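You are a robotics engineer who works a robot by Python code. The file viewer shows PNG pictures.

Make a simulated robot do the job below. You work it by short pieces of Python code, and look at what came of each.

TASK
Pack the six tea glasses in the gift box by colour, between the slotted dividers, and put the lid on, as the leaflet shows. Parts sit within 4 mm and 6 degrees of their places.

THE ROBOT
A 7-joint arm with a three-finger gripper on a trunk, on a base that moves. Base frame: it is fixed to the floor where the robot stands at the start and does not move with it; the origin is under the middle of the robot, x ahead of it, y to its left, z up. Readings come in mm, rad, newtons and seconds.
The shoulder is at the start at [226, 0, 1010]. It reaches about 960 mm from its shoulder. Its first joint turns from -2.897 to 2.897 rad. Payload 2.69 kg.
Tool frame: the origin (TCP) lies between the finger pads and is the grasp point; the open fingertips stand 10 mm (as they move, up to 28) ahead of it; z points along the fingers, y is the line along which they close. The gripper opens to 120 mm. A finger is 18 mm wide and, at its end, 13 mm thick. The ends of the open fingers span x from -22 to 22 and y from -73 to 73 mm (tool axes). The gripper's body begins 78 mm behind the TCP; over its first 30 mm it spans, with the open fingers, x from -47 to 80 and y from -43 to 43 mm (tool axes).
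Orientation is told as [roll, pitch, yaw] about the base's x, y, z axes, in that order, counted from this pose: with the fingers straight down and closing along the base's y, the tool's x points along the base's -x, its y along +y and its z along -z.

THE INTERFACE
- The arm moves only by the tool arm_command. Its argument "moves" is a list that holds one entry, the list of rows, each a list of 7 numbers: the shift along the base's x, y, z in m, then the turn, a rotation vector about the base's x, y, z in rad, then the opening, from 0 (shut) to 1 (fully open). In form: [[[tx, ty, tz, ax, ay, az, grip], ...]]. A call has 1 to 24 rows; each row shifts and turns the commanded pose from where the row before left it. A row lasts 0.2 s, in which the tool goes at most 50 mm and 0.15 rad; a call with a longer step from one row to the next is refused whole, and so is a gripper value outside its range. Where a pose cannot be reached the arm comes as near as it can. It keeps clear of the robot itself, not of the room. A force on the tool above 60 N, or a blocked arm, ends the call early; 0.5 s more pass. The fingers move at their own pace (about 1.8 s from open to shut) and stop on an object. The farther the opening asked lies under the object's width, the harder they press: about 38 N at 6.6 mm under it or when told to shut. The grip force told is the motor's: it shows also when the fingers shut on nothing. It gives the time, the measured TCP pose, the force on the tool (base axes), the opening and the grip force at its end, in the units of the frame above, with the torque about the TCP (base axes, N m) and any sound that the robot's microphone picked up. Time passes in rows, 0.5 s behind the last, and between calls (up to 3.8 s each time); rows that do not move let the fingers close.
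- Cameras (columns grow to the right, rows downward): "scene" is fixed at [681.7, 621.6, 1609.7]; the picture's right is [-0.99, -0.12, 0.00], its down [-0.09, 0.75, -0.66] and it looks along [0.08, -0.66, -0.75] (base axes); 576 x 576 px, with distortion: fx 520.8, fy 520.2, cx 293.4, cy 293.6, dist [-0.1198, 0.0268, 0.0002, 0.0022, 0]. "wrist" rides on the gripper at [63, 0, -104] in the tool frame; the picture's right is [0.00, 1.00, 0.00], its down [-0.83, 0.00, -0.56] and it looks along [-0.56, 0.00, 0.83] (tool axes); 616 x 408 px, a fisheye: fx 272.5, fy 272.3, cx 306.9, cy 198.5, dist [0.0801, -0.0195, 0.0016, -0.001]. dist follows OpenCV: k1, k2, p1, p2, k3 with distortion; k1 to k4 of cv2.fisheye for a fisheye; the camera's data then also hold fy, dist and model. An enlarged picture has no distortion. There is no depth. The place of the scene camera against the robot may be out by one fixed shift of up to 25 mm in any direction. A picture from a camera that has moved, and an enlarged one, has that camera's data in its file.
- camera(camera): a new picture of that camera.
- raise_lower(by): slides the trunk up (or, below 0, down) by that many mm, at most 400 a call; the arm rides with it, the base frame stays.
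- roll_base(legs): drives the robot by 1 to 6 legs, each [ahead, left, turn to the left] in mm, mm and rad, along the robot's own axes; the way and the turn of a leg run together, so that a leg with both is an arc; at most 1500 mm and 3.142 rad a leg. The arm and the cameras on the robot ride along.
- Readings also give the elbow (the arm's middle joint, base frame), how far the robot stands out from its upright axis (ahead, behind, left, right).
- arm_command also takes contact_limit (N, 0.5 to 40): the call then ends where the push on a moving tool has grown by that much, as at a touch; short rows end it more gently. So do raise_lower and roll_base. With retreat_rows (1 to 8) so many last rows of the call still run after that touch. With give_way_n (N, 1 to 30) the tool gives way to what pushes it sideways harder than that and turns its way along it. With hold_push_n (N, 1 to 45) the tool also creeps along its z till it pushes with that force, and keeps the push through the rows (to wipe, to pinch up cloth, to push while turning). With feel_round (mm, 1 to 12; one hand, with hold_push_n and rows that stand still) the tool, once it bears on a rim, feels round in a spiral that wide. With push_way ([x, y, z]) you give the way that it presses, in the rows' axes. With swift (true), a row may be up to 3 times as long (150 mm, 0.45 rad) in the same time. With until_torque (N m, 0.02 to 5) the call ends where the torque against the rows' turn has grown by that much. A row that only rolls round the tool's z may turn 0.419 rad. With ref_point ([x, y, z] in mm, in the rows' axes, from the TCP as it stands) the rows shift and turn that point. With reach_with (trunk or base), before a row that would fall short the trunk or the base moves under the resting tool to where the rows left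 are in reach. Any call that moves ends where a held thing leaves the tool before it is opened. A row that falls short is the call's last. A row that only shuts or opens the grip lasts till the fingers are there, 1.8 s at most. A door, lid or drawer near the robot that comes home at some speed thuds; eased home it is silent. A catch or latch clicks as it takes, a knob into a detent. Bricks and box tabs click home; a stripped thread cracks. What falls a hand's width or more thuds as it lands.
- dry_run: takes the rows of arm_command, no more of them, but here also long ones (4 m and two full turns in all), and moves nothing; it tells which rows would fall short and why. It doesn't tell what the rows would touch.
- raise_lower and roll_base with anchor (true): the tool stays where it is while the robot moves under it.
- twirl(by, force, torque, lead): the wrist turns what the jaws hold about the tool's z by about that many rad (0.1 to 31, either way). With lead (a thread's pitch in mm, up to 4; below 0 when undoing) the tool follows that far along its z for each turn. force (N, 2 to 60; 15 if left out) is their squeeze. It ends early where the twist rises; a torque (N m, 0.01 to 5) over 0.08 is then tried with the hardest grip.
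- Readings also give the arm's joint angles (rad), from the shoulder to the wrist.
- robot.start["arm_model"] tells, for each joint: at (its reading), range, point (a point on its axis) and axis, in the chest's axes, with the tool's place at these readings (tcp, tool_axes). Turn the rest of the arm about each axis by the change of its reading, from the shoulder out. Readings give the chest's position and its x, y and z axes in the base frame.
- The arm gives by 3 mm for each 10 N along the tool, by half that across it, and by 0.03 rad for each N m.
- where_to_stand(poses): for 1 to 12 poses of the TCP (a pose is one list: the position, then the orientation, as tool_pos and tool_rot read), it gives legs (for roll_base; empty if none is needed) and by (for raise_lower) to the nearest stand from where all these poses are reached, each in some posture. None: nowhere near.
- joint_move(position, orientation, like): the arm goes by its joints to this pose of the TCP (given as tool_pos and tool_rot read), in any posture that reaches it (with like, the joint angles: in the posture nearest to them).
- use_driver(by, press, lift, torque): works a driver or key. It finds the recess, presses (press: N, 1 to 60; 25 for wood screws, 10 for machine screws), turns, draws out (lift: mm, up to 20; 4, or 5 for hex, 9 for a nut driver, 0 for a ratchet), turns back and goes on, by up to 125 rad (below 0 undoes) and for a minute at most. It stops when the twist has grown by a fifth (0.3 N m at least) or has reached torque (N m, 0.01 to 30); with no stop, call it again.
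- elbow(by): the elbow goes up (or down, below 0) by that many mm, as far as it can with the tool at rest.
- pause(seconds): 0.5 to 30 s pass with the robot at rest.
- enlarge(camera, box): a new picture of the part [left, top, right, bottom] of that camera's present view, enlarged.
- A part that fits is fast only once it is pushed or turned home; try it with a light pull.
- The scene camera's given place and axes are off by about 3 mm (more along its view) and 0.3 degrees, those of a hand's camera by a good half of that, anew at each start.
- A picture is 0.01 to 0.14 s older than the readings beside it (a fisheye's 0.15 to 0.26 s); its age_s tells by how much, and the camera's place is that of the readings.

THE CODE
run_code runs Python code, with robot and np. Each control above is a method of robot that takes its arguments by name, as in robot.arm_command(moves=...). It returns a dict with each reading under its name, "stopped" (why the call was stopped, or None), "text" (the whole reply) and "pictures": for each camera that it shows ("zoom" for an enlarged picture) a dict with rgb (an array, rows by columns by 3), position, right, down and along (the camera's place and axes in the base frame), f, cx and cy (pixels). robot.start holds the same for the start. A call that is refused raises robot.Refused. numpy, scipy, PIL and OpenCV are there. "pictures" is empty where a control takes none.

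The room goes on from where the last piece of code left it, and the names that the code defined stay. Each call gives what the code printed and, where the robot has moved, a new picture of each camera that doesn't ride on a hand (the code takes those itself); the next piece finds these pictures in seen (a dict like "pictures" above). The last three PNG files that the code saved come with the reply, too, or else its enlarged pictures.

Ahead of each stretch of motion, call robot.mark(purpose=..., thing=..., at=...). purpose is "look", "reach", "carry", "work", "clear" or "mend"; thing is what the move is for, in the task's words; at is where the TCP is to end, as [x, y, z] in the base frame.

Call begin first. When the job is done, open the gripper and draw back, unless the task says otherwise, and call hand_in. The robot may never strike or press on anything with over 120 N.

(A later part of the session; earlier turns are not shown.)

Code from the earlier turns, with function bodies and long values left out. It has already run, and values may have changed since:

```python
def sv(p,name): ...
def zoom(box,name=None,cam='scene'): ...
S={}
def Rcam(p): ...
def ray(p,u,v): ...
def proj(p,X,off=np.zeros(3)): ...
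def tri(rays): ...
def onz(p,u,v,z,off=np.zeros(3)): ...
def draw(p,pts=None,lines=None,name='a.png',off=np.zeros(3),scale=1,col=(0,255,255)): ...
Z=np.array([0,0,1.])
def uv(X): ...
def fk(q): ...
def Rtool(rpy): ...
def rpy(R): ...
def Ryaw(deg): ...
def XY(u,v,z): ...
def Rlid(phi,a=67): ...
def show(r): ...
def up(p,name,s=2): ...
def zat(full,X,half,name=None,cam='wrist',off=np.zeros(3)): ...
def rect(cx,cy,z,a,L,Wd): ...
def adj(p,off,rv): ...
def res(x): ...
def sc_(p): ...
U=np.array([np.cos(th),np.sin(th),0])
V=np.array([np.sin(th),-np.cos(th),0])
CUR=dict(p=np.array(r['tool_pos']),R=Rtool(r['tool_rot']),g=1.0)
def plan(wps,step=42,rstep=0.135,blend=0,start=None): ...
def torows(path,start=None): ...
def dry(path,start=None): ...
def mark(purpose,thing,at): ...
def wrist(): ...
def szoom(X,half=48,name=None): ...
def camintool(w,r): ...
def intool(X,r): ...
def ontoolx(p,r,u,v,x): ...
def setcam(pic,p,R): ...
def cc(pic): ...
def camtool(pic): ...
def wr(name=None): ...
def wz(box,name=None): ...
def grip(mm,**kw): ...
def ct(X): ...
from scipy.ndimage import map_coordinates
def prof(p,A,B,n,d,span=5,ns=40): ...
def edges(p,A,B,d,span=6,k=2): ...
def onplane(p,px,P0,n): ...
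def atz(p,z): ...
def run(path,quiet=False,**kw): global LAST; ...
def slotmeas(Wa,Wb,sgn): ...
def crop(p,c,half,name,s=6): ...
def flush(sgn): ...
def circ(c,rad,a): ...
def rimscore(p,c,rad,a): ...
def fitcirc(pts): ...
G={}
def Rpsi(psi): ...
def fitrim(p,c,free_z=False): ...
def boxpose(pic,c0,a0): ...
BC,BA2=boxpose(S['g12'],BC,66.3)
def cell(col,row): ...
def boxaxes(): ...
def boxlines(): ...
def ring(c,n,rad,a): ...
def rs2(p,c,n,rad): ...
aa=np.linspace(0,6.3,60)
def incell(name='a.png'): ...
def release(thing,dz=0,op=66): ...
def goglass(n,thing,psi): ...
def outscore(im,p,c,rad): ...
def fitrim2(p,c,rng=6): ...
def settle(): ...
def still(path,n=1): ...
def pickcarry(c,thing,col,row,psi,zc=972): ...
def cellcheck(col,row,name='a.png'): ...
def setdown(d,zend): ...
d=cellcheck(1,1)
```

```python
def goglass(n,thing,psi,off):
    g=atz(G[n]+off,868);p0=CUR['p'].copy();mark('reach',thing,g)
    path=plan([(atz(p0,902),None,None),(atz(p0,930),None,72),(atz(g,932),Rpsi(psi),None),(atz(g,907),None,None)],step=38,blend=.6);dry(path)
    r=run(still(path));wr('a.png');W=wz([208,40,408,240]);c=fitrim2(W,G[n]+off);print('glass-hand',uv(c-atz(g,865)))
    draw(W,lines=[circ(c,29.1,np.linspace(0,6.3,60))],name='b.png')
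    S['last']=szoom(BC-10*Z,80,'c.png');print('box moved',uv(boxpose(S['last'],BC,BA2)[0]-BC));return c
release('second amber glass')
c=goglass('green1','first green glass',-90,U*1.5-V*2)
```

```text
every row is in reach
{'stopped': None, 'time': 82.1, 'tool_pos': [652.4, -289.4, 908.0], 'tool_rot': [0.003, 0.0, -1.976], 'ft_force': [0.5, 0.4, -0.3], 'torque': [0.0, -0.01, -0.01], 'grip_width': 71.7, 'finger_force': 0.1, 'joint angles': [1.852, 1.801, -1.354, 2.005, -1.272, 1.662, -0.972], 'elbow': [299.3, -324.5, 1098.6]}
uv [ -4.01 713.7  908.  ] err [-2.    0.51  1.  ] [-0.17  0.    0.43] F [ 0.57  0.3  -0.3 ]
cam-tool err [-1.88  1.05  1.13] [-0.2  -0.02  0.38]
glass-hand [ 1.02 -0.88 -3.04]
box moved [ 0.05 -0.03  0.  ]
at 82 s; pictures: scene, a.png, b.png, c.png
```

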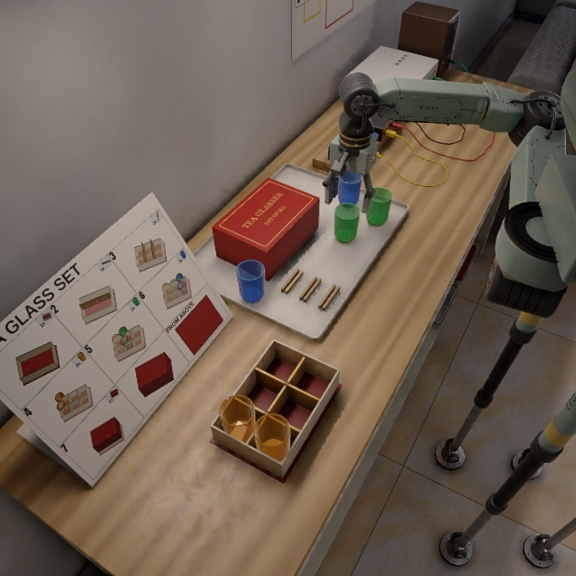

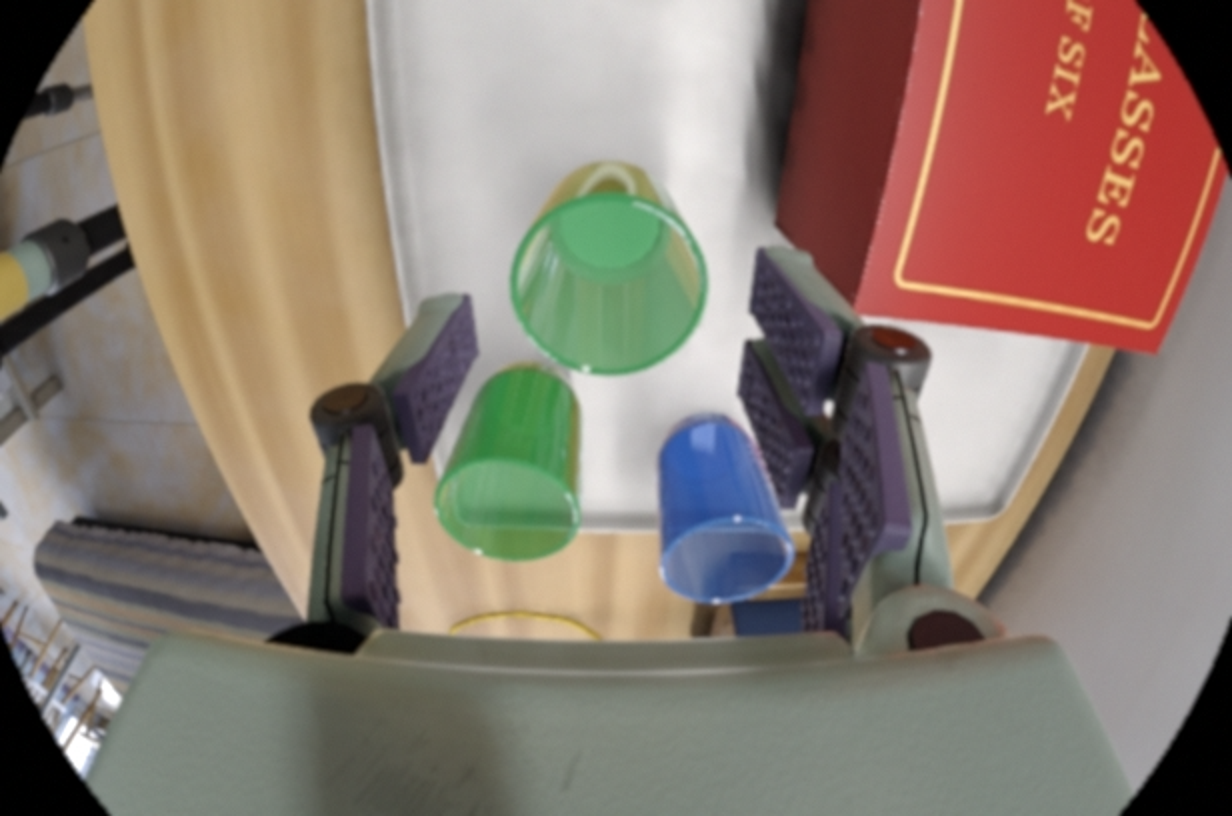

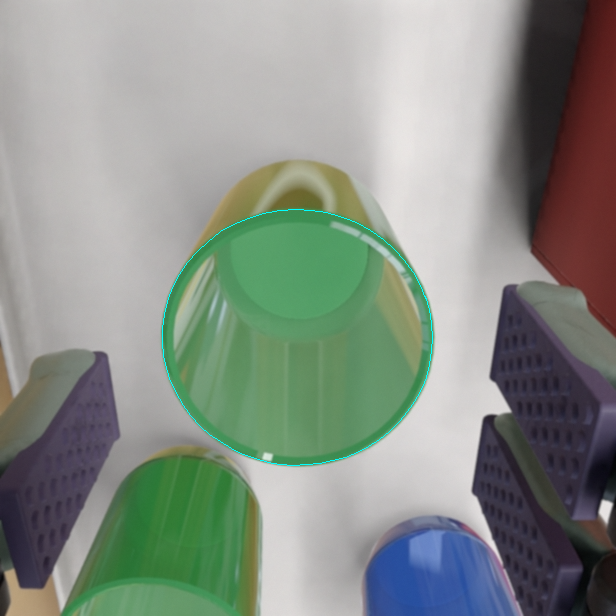

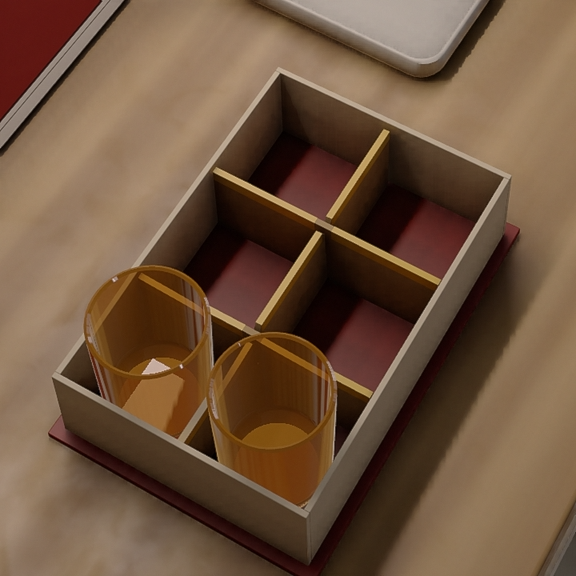

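```python
WB=dict(full=wr(),lid=wz([380,0,600,220]))
r=pickcarry(c+V*.4,'first green glass',0,-1,-110,zc=950)
d=cellcheck(0,-1)
```

```text
cam-tool err [-1.88  1.05  1.13] [-0.2  -0.02  0.38]
{'stopped': None, 'time': 84.1, 'tool_pos': [654.3, -286.5, 869.5], 'tool_rot': [0.002, -0.003, -1.985], 'ft_force': [-0.5, -0.7, 0.4], 'torque': [0.0, 0.0, 0.01], 'grip_width': 55.9, 'finger_force': 18.5, 'joint angles': [1.85, 1.758, -1.426, 2.044, -1.342, 1.611, -0.946], 'elbow': [295.1, -327.8, 1081.2]}
uv [ -0.59 714.28 869.5 ] err [0.4  1.57 1.5 ] [-0.11 -0.17 -0.08] F [-0.84 -0.18  0.4 ]
{'stopped': None, 'time': 88.4, 'tool_pos': [722.8, 197.1, 931.8], 'tool_rot': [0.001, 0.001, -2.33], 'ft_force': [0.9, -1.0, -1.8], 'torque': [0.0, -0.02, -0.02], 'grip_width': 55.9, 'finger_force': 18.5, 'joint angles': [0.654, 1.941, -1.353, 2.054, -1.147, 1.581, 0.634], 'elbow': [642.7, -157.6, 1150.5]}
uv [469.99 583.44 931.8 ] err [1.02 3.21 1.8 ] [-0.07  0.03  0.15] F [-0.56  1.23 -1.8 ]
cam-tool err [1.24 1.87 0.09] [-0.06 -0.01  0.08]
glass [-0.28 -0.18 -4.9 ] [-0.33 -0.07  4.9 ]
grid [1489.8   -0.5   -2. ]
rim [886.5  -1.   -3. ]
needed shift [-1.02 -1.82  0.  ]
at 88 s; pictures: scene, a.png
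```

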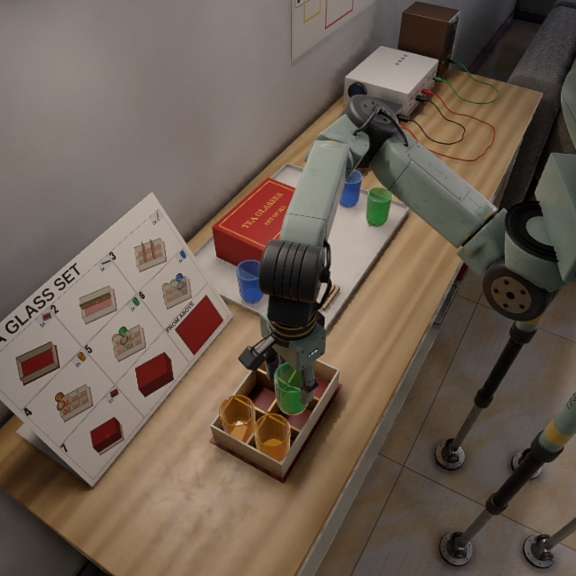

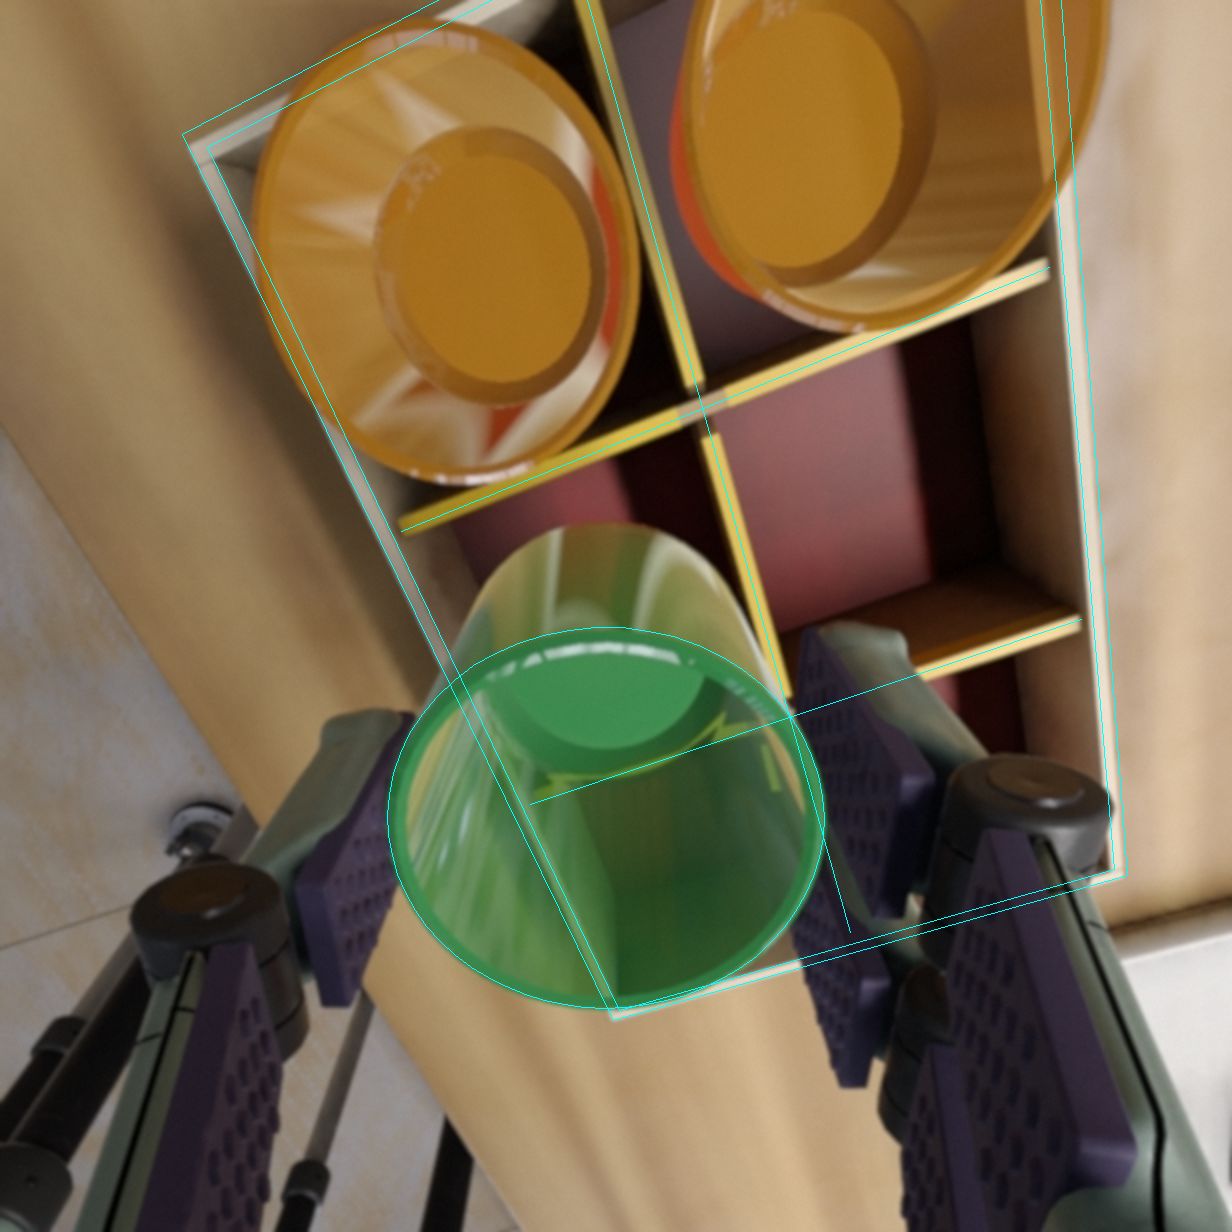

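```python
r=setdown(d*0.7,867.2)
if not r['stopped'] and r['ft_force'][2]>0.3:
    release('first green glass')
    c=goglass('green2','second green glass',-125,U*2-V*2.2)
```

```text
{'stopped': None, 'time': 91.7, 'tool_pos': [719.1, 198.4, 869.8], 'tool_rot': [0.001, -0.001, -2.33], 'ft_force': [-0.2, -1.1, 1.8], 'torque': [-0.06, 0.01, 0.05], 'grip_width': 55.9, 'finger_force': 18.9, 'joint angles': [0.644, 1.878, -1.475, 2.126, -1.262, 1.489, 0.672], 'elbow': [652.8, -157.7, 1123.3]}
uv [469.7  579.53 869.8 ] err [1.44 0.57 2.6 ] [-0.03 -0.07  0.15] F [-1.09  0.26  1.8 ]
every row is in reach
{'stopped': None, 'time': 97.0, 'tool_pos': [577.5, -358.4, 906.5], 'tool_rot': [0.004, -0.001, -2.588], 'ft_force': [-0.2, 0.0, 0.0], 'torque': [0.0, 0.01, -0.03], 'grip_width': 72.3, 'finger_force': 0.1, 'joint angles': [2.066, 1.798, -1.368, 1.976, -1.286, 1.662, -0.609], 'elbow': [221.9, -303.1, 1095.9]}
uv [-97.22 672.68 906.5 ] err [-1.86 -0.86 -0.5 ] [-0.16 -0.18  0.37] F [-0.08 -0.18  0.  ]
cam-tool err [-0.34 -1.35 -0.18] [-0.11 -0.21  0.36]
glass-hand [ 1.37  0.29 -1.01]
box moved [ 0.05 -0.03  0.  ]
at 97 s; pictures: scene, a.png, b.png, c.png
```

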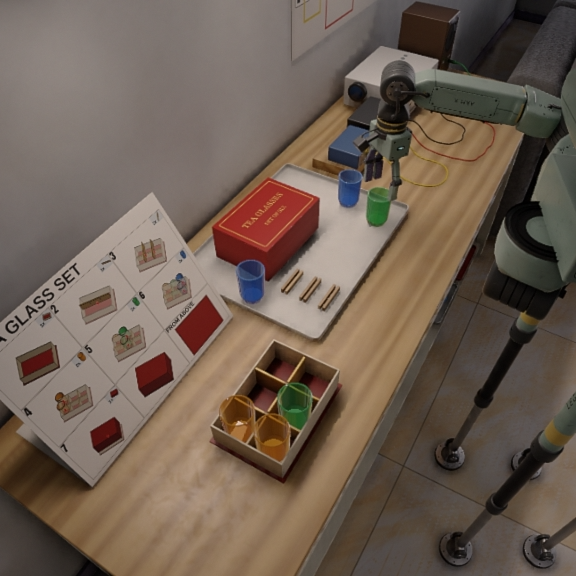

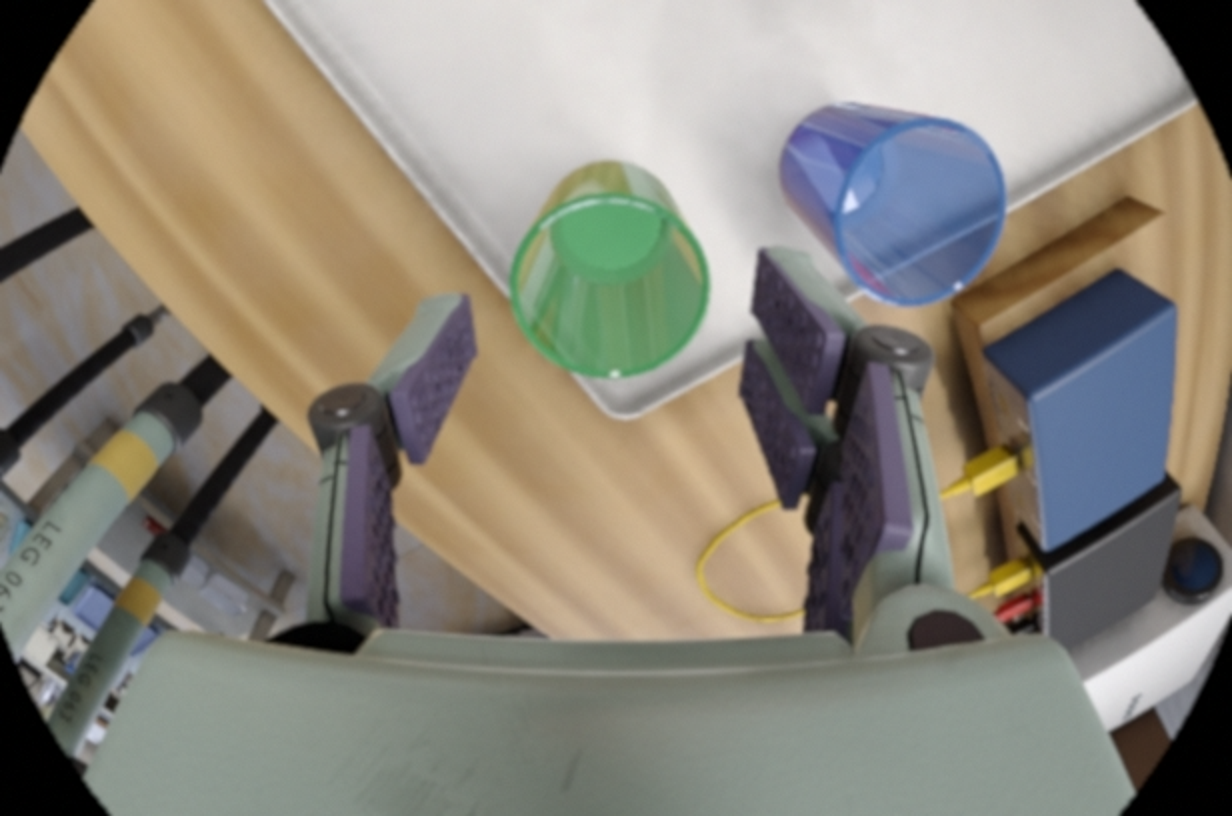

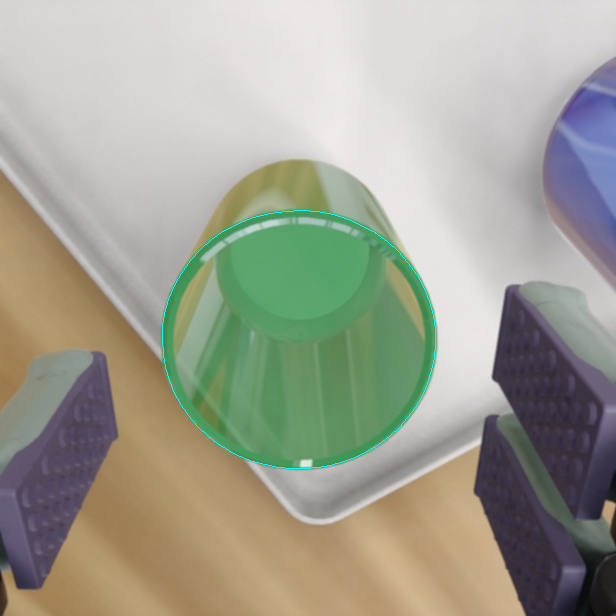

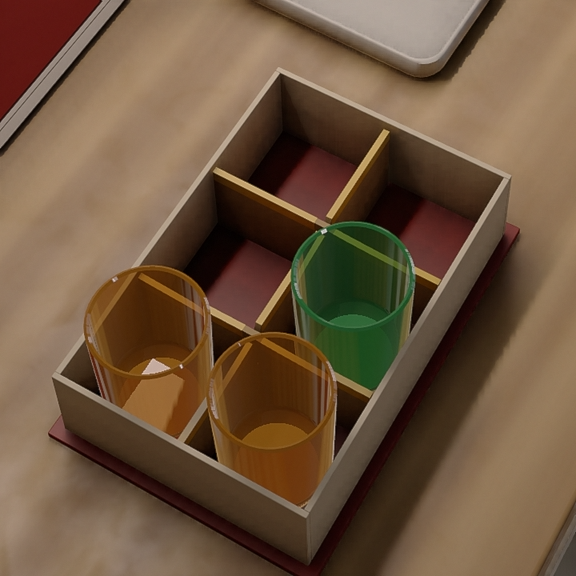

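```python
r=pickcarry(c-U*.6,'second green glass',0,1,-134.5,zc=958)
d=cellcheck(0,1)
```

```text
{'stopped': None, 'time': 98.7, 'tool_pos': [581.4, -357.0, 867.3], 'tool_rot': [0.004, -0.001, -2.588], 'ft_force': [-0.5, -0.3, 0.9], 'torque': [0.01, 0.02, -0.02], 'grip_width': 56.1, 'finger_force': 17.8, 'joint angles': [2.065, 1.752, -1.438, 2.005, -1.353, 1.613, -0.593], 'elbow': [224.2, -308.2, 1082.1]}
uv [-94.38 675.7  867.3 ] err [ 0.21  1.86 -0.7 ] [-0.16 -0.18  0.37] F [-0.48 -0.34  0.9 ]
{'stopped': None, 'time': 103.5, 'tool_pos': [780.1, 174.2, 929.7], 'tool_rot': [-0.001, 0.001, -2.759], 'ft_force': [-0.6, -1.0, -1.9], 'torque': [0.05, 0.01, 0.01], 'grip_width': 56.1, 'finger_force': 17.8, 'joint angles': [0.668, 1.93, -1.414, 1.904, -1.18, 1.592, 0.887], 'elbow': [643.0, -160.9, 1142.7]}
uv [471.94 645.11 929.7 ] err [ 2.22 -2.71 -0.3 ] [0.   0.08 0.07] F [-1.16 -0.15 -1.9 ]
cam-tool err [ 2.59 -2.01 -1.69] [ 0.1   0.08 -0.1 ]
glass [ 1.08  0.94 -3.15] [ 1.44 -0.09  3.15]
grid [961.1  -2.5  -0.5]
rim [872.3  -3.    0.5]
needed shift [-4.38 -1.44  0.  ]
at 103 s; pictures: scene, a.png
```

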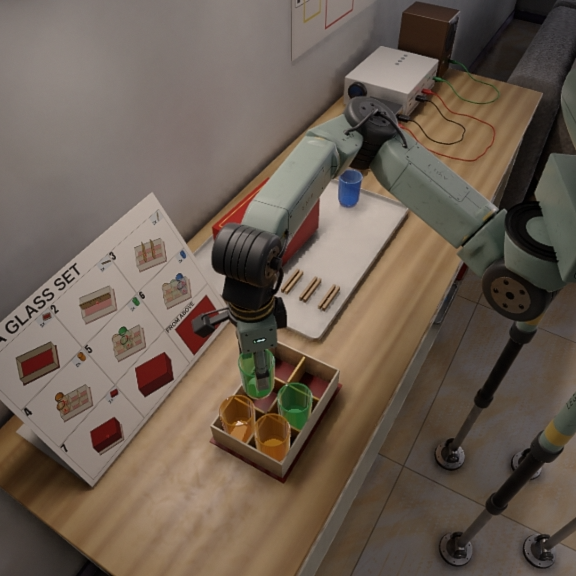

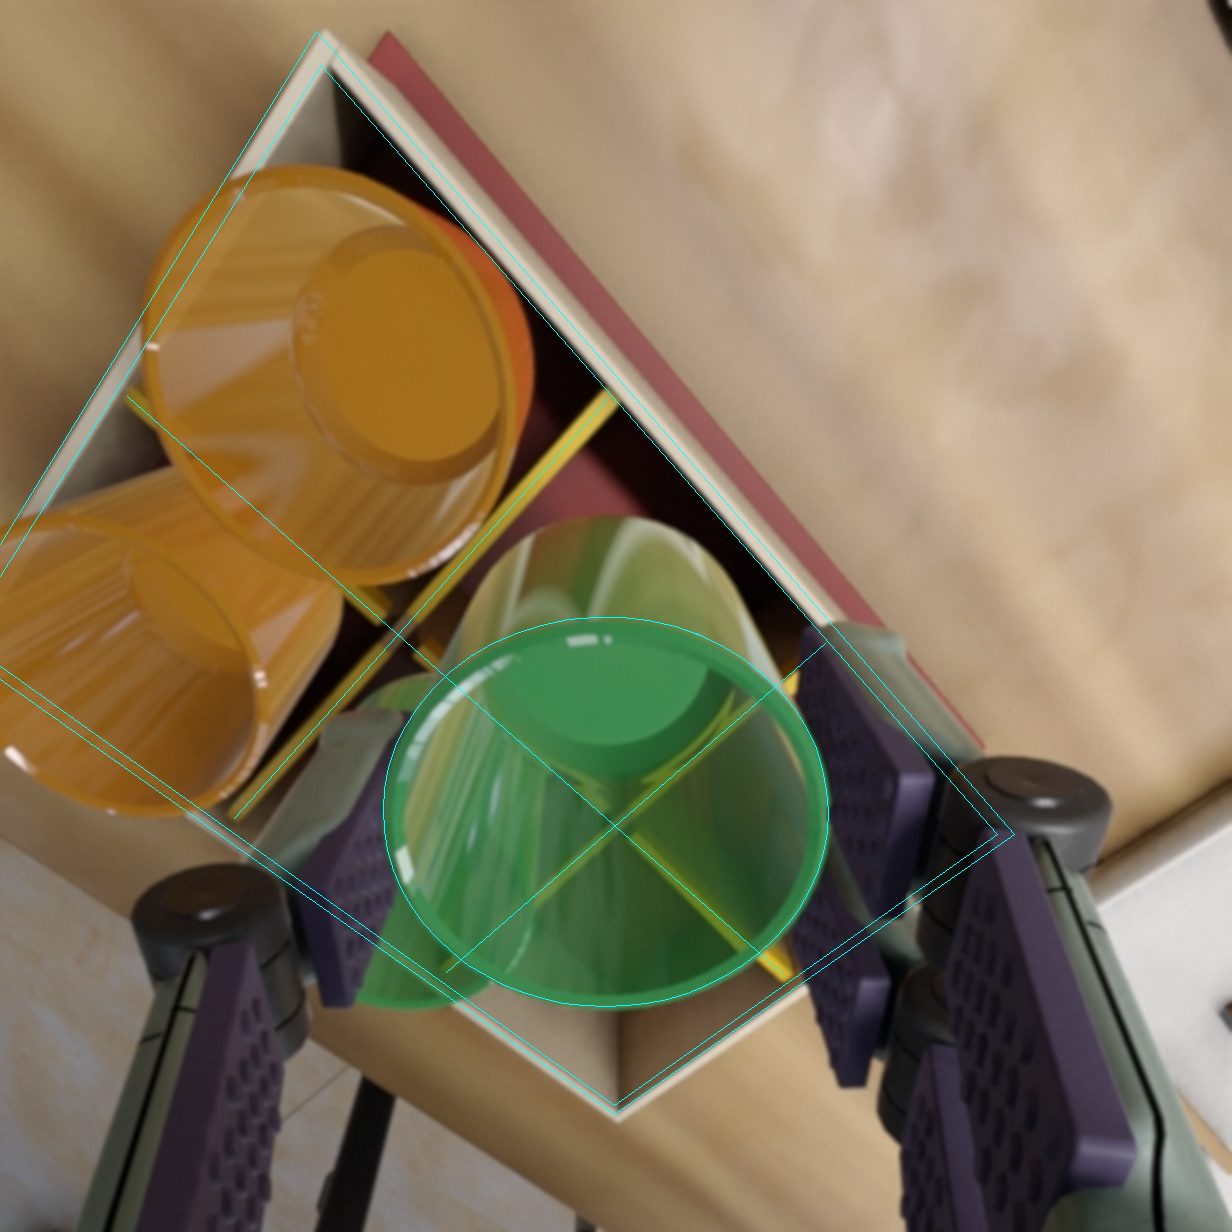

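```python
r=setdown(d*0.9,866.0)
if not r['stopped'] and r['ft_force'][2]>0.3:
    release('second green glass',op=65)
    c=goglass('blue1','first blue glass',-105,U*0.5-V*1.8)
```

```text
{'stopped': None, 'time': 106.8, 'tool_pos': [778.9, 168.7, 866.2], 'tool_rot': [0.002, 0.001, -2.76], 'ft_force': [-0.2, 0.1, 2.3], 'torque': [-0.04, -0.04, -0.02], 'grip_width': 56.1, 'finger_force': 17.6, 'joint angles': [0.681, 1.866, -1.515, 1.979, -1.281, 1.504, 0.915], 'elbow': [648.2, -170.3, 1116.5]}
uv [466.42 646.22 866.2 ] err [ 0.64 -0.31  0.2 ] [-0.12 -0.04  0.01] F [ 0.01 -0.22  2.3 ]
every row is in reach
{'stopped': None, 'time': 110.0, 'tool_pos': [838.6, -79.9, 908.0], 'tool_rot': [-0.007, 0.002, -2.238], 'ft_force': [0.5, -0.5, 0.8], 'torque': [0.0, -0.01, 0.0], 'grip_width': 72.1, 'finger_force': 0.0, 'joint angles': [1.112, 1.749, -1.375, 1.773, -1.349, 1.721, -0.208], 'elbow': [544.4, -281.5, 1081.7]}
uv [262.52 800.45 908.  ] err [-0.22  0.04  1.  ] [0.36 0.21 0.42] F [-0.26  0.66  0.8 ]
cam-tool err [0.55 1.4  0.13] [0.29 0.14 0.31]
glass-hand [-2.2  -0.32 -4.47]
box moved [ 0.05 -0.03  0.  ]
at 110 s; pictures: scene, a.png, b.png, c.png
```

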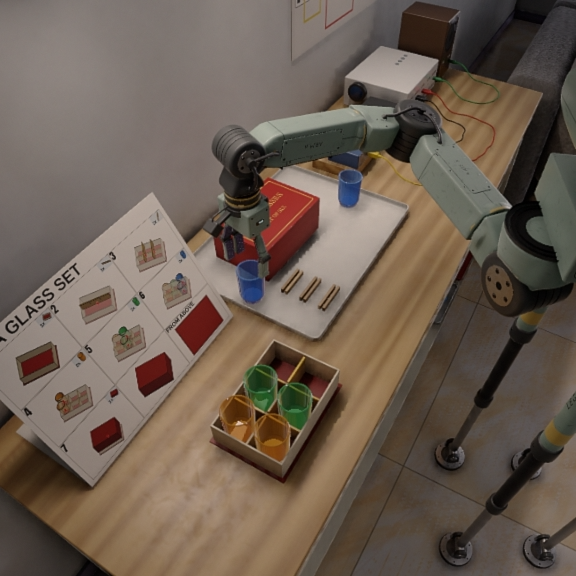

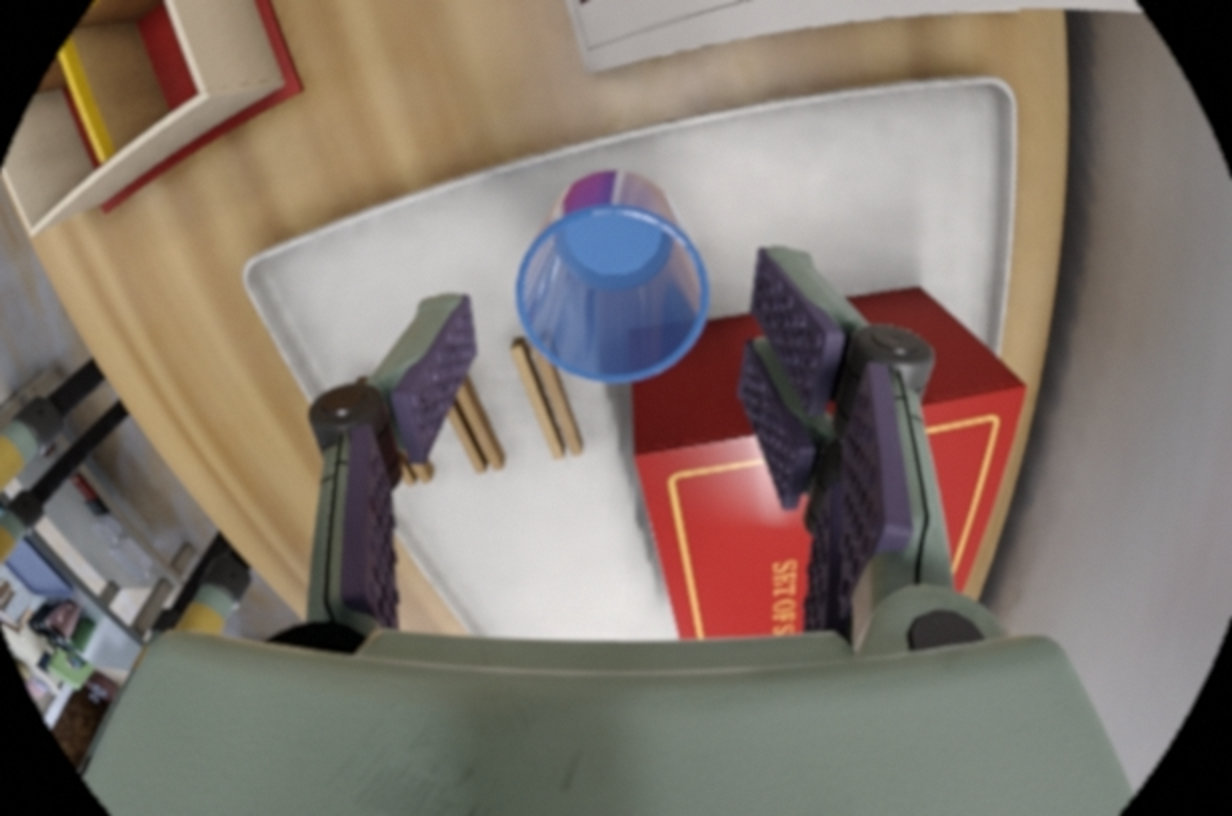

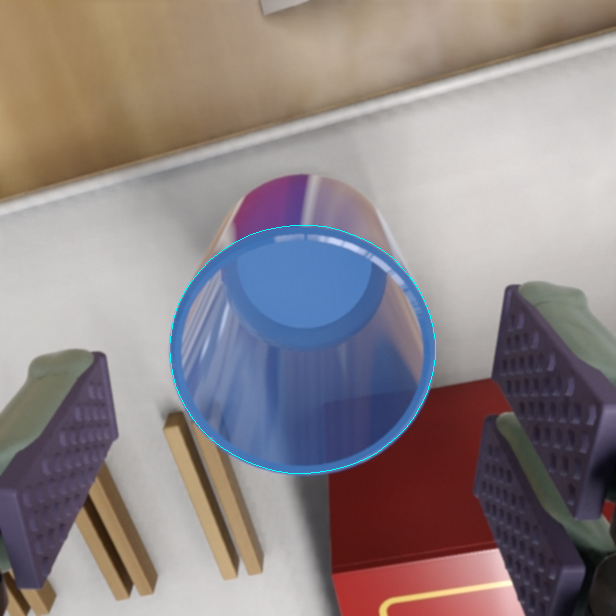

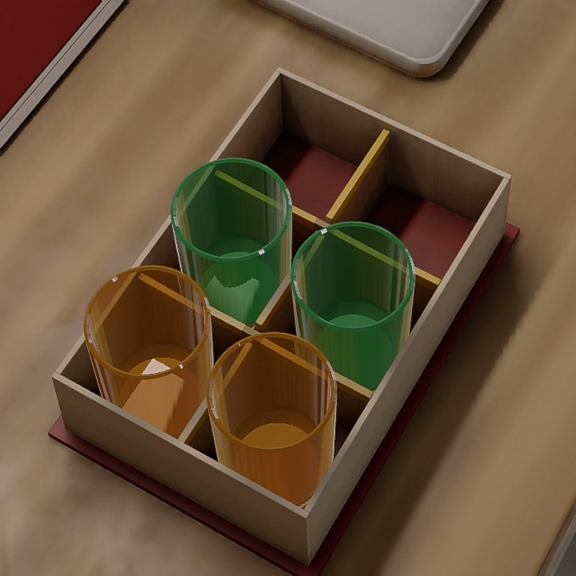

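```python
WC=dict(full=wr(),lid=wz([390,20,570,200]),st=wz([180,150,330,300]))
r=pickcarry(c+U*.7,'first blue glass',-1,-1,-112,zc=955)
d=cellcheck(-1,-1)
```

```text
cam-tool err [0.55 1.4  0.13] [0.29 0.14 0.31]
{'stopped': None, 'time': 112.1, 'tool_pos': [838.3, -82.4, 869.2], 'tool_rot': [-0.005, 0.0, -2.24], 'ft_force': [-0.5, 0.4, 0.2], 'torque': [-0.01, 0.01, -0.01], 'grip_width': 55.7, 'finger_force': 17.9, 'joint angles': [1.124, 1.702, -1.435, 1.808, -1.407, 1.67, -0.199], 'elbow': [543.8, -289.1, 1066.3]}
uv [260.1  801.18 869.2 ] err [-1.12  1.09  1.2 ] [0.28 0.07 0.31] F [ 0.17 -0.62  0.2 ]
{'stopped': None, 'time': 115.0, 'tool_pos': [694.2, 136.2, 929.5], 'tool_rot': [-0.001, 0.003, -2.362], 'ft_force': [-0.5, 1.2, -1.9], 'torque': [0.03, -0.02, 0.0], 'grip_width': 55.7, 'finger_force': 18.4, 'joint angles': [0.852, 1.874, -1.258, 2.211, -1.141, 1.625, 0.642], 'elbow': [607.8, -211.9, 1128.9]}
uv [402.73 581.61 929.5 ] err [ 1.36  0.63 -0.5 ] [-0.01  0.18  0.32] F [ 0.9  -0.94 -1.9 ]
cam-tool err [ 1.29 -1.15 -1.81] [0.06 0.13 0.16]
glass [-0.02  0.03 -4.48] [-0.01  0.04  4.48]
grid [1053.8   -1.    -1. ]
rim [667.5  -2.   -1.5]
needed shift [-1.78 -1.03  0.  ]
at 115 s; pictures: scene, a.png
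```

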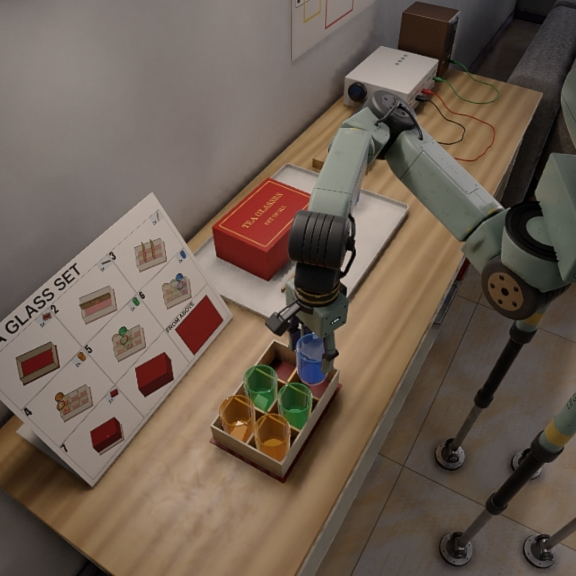

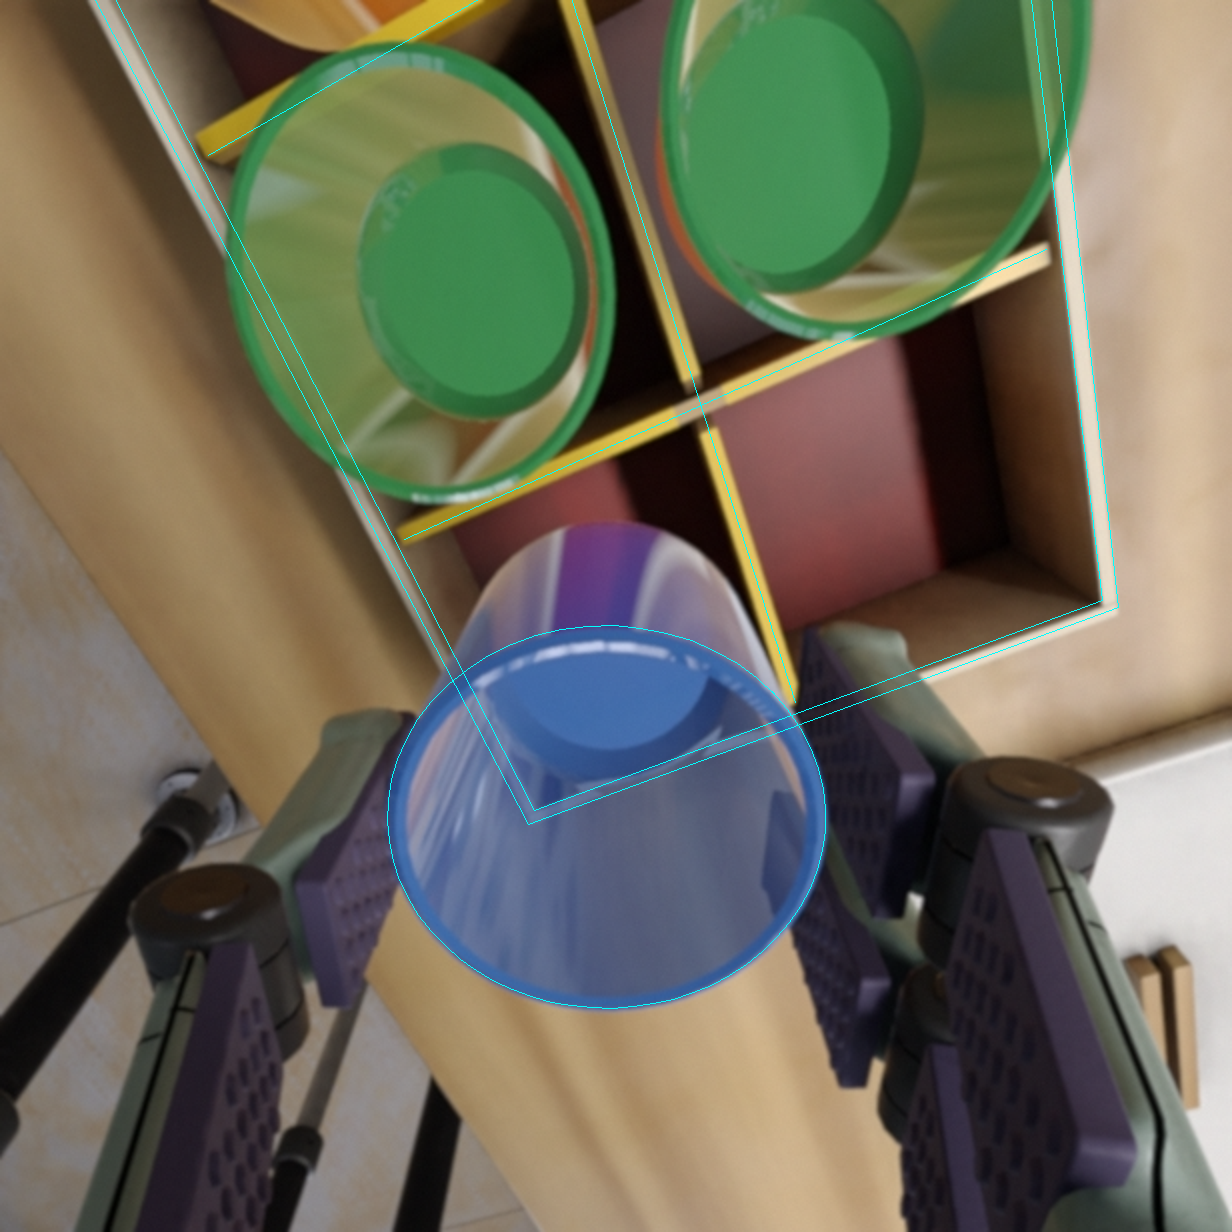

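```python
r=setdown(d*0.9,867.2)
if not r['stopped'] and r['ft_force'][2]>0.3:
    release('first blue glass')
    c=goglass('blue2','second blue glass',-125,U*3-V*2.2)
```

```text
{'stopped': None, 'time': 118.3, 'tool_pos': [692.2, 133.6, 869.2], 'tool_rot': [-0.003, 0.005, -2.364], 'ft_force': [-0.8, 1.7, 4.3], 'torque': [0.05, 0.08, 0.02], 'grip_width': 55.7, 'finger_force': 18.0, 'joint angles': [0.853, 1.815, -1.395, 2.278, -1.271, 1.539, 0.665], 'elbow': [617.0, -221.5, 1104.4]}
uv [399.55 580.82 869.2 ] err [-0.23  0.76  2.  ] [0.05 0.33 0.2 ] F [ 1.24 -1.41  4.3 ]
every row is in reach
{'stopped': None, 'time': 123.5, 'tool_pos': [654.4, -420.4, 905.7], 'tool_rot': [0.001, 0.0, -2.593], 'ft_force': [0.1, -0.3, 0.1], 'torque': [0.0, 0.0, -0.01], 'grip_width': 72.2, 'finger_force': 0.3, 'joint angles': [1.813, 1.763, -1.417, 1.63, -1.37, 1.71, -0.705], 'elbow': [308.7, -330.1, 1086.6]}
uv [-123.25  767.97  905.7 ] err [ 1.05  3.26 -1.3 ] [-0.05 -0.03  0.08] F [-0.23  0.21  0.1 ]
cam-tool err [ 1.4   2.48 -1.56] [-0.01 -0.05  0.03]
glass-hand [-1.18 -2.21 -1.03]
box moved [0.05 0.02 0.  ]
at 124 s; pictures: scene, a.png, b.png, c.png
```

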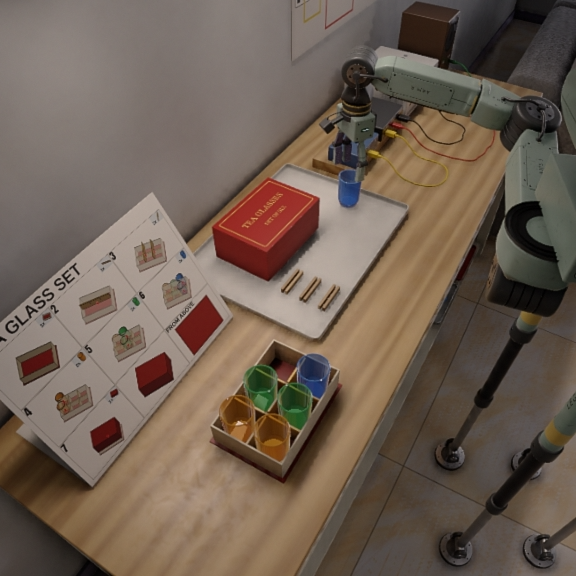

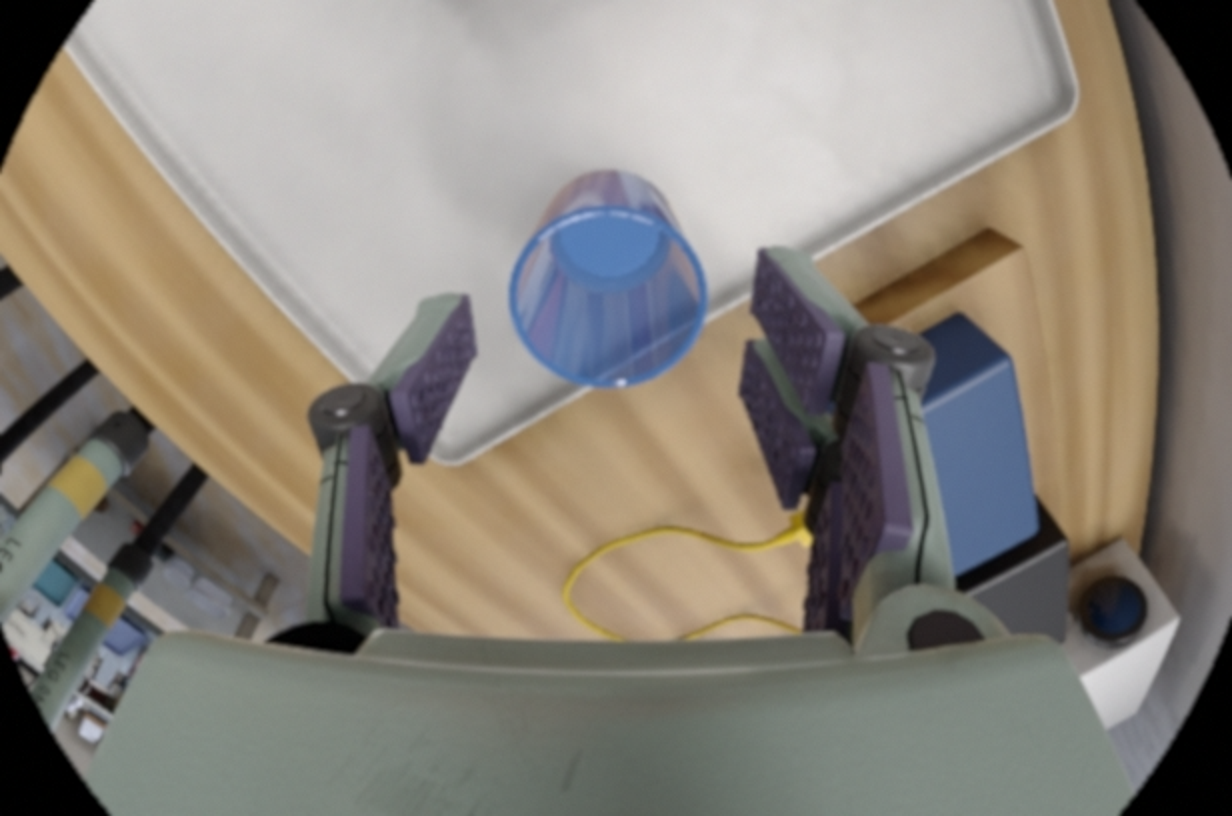

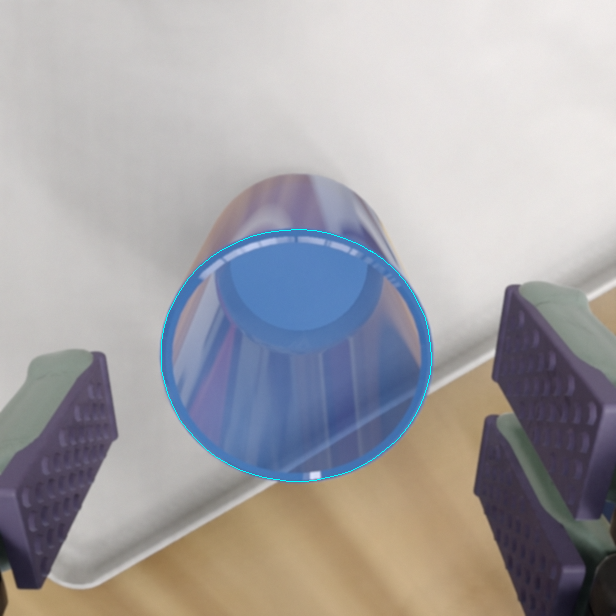

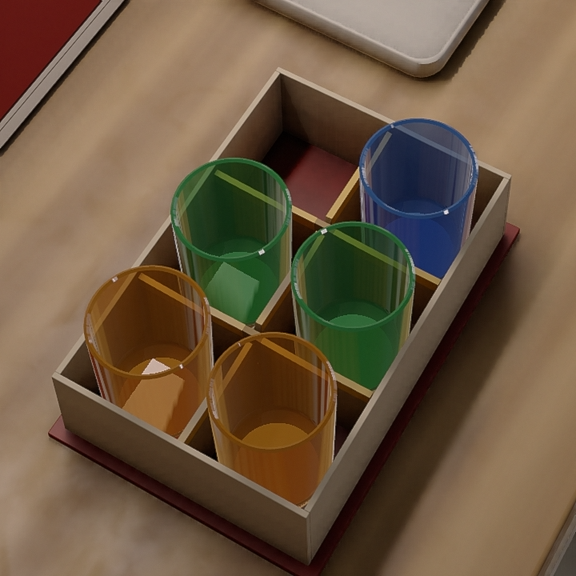

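```python
r=pickcarry(c+V*.6,'second blue glass',-1,1,-134.5,zc=960)
d=cellcheck(-1,1)
```

```text
{'stopped': None, 'time': 125.2, 'tool_pos': [650.8, -421.0, 867.1], 'tool_rot': [0.001, 0.0, -2.593], 'ft_force': [-0.1, 0.0, 0.1], 'torque': [-0.01, -0.03, -0.02], 'grip_width': 55.6, 'finger_force': 17.5, 'joint angles': [1.833, 1.714, -1.466, 1.672, -1.419, 1.66, -0.695], 'elbow': [300.5, -332.6, 1067.5]}
uv [-125.24  764.92  867.1 ] err [ 0.24  1.81 -0.9 ] [-0.05 -0.03  0.08] F [-0.04 -0.09  0.1 ]
{'stopped': None, 'time': 130.1, 'tool_pos': [758.2, 111.1, 928.0], 'tool_rot': [-0.002, 0.003, -2.761], 'ft_force': [-0.2, -0.5, -1.7], 'torque': [0.0, 0.0, 0.04], 'grip_width': 55.6, 'finger_force': 17.2, 'joint angles': [0.871, 1.906, -1.347, 2.042, -1.173, 1.604, 0.834], 'elbow': [602.5, -215.3, 1138.1]}
uv [405.35 650.31 928.  ] err [ 3.22  1.73 -2.  ] [-0.04  0.2  -0.04] F [-0.54  0.02 -1.7 ]
cam-tool err [ 2.25  2.01 -1.38] [-0.07  0.17 -0.01]
glass [ 1.37  1.14 -2.98] [ 1.78 -0.14  2.98]
grid [900.8  -1.5  -3.5]
rim [761.2  -1.5  -3.5]
needed shift [-3.67 -4.64  0.  ]
at 130 s; pictures: scene, a.png
```

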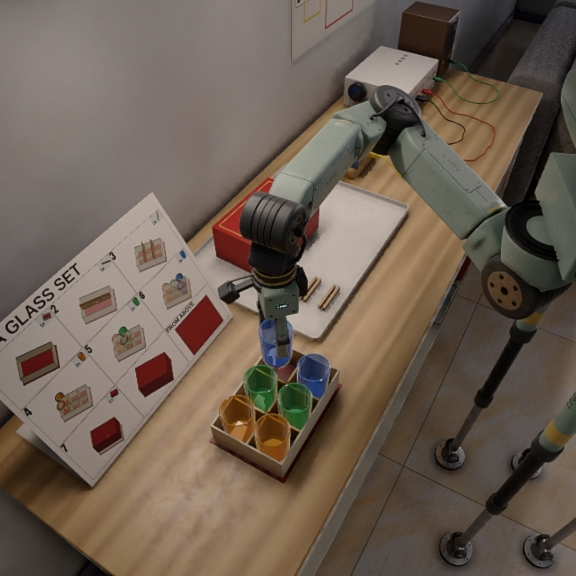

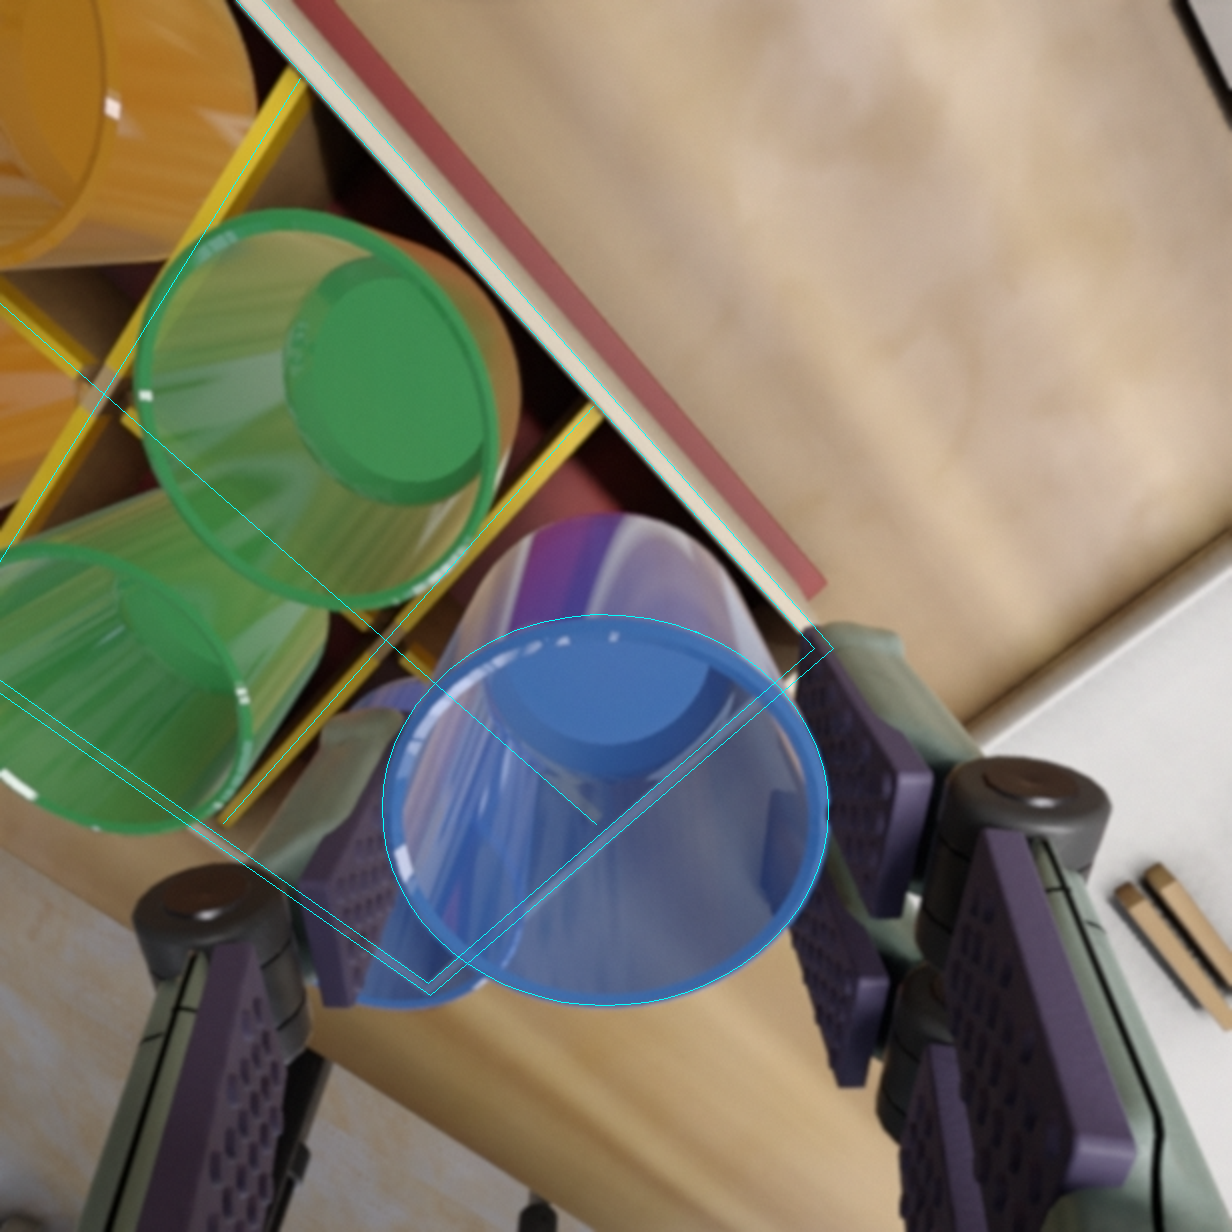

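```python
r=setdown(d*0.88,866.3)
if not r['stopped'] and r['ft_force'][2]>0.3:
    release('second blue glass',op=65)
    d=cellcheck(-1,1)
sv(WC['lid'],'b.png');S['rim']=szoom(XY(-100,975,790),48,'c.png')
```

```text
{'stopped': "stopped in row 14: the force on the tool changed by as much as was asked; the commanded pose now lies on the row's line, as far along as the tool got", 'time': 133.7, 'tool_pos': [751.5, 107.3, 867.2], 'tool_rot': [0.0, 0.003, -2.761], 'ft_force': [0.5, 1.0, 0.9], 'torque': [0.0, 0.03, 0.0], 'grip_width': 55.6, 'finger_force': 17.0, 'joint angles': [0.88, 1.845, -1.463, 2.128, -1.285, 1.515, 0.873], 'elbow': [606.9, -224.4, 1113.2]}
CUR [399.19 644.19 868.2 ]
at 134 s; pictures: scene, b.png, c.png
```

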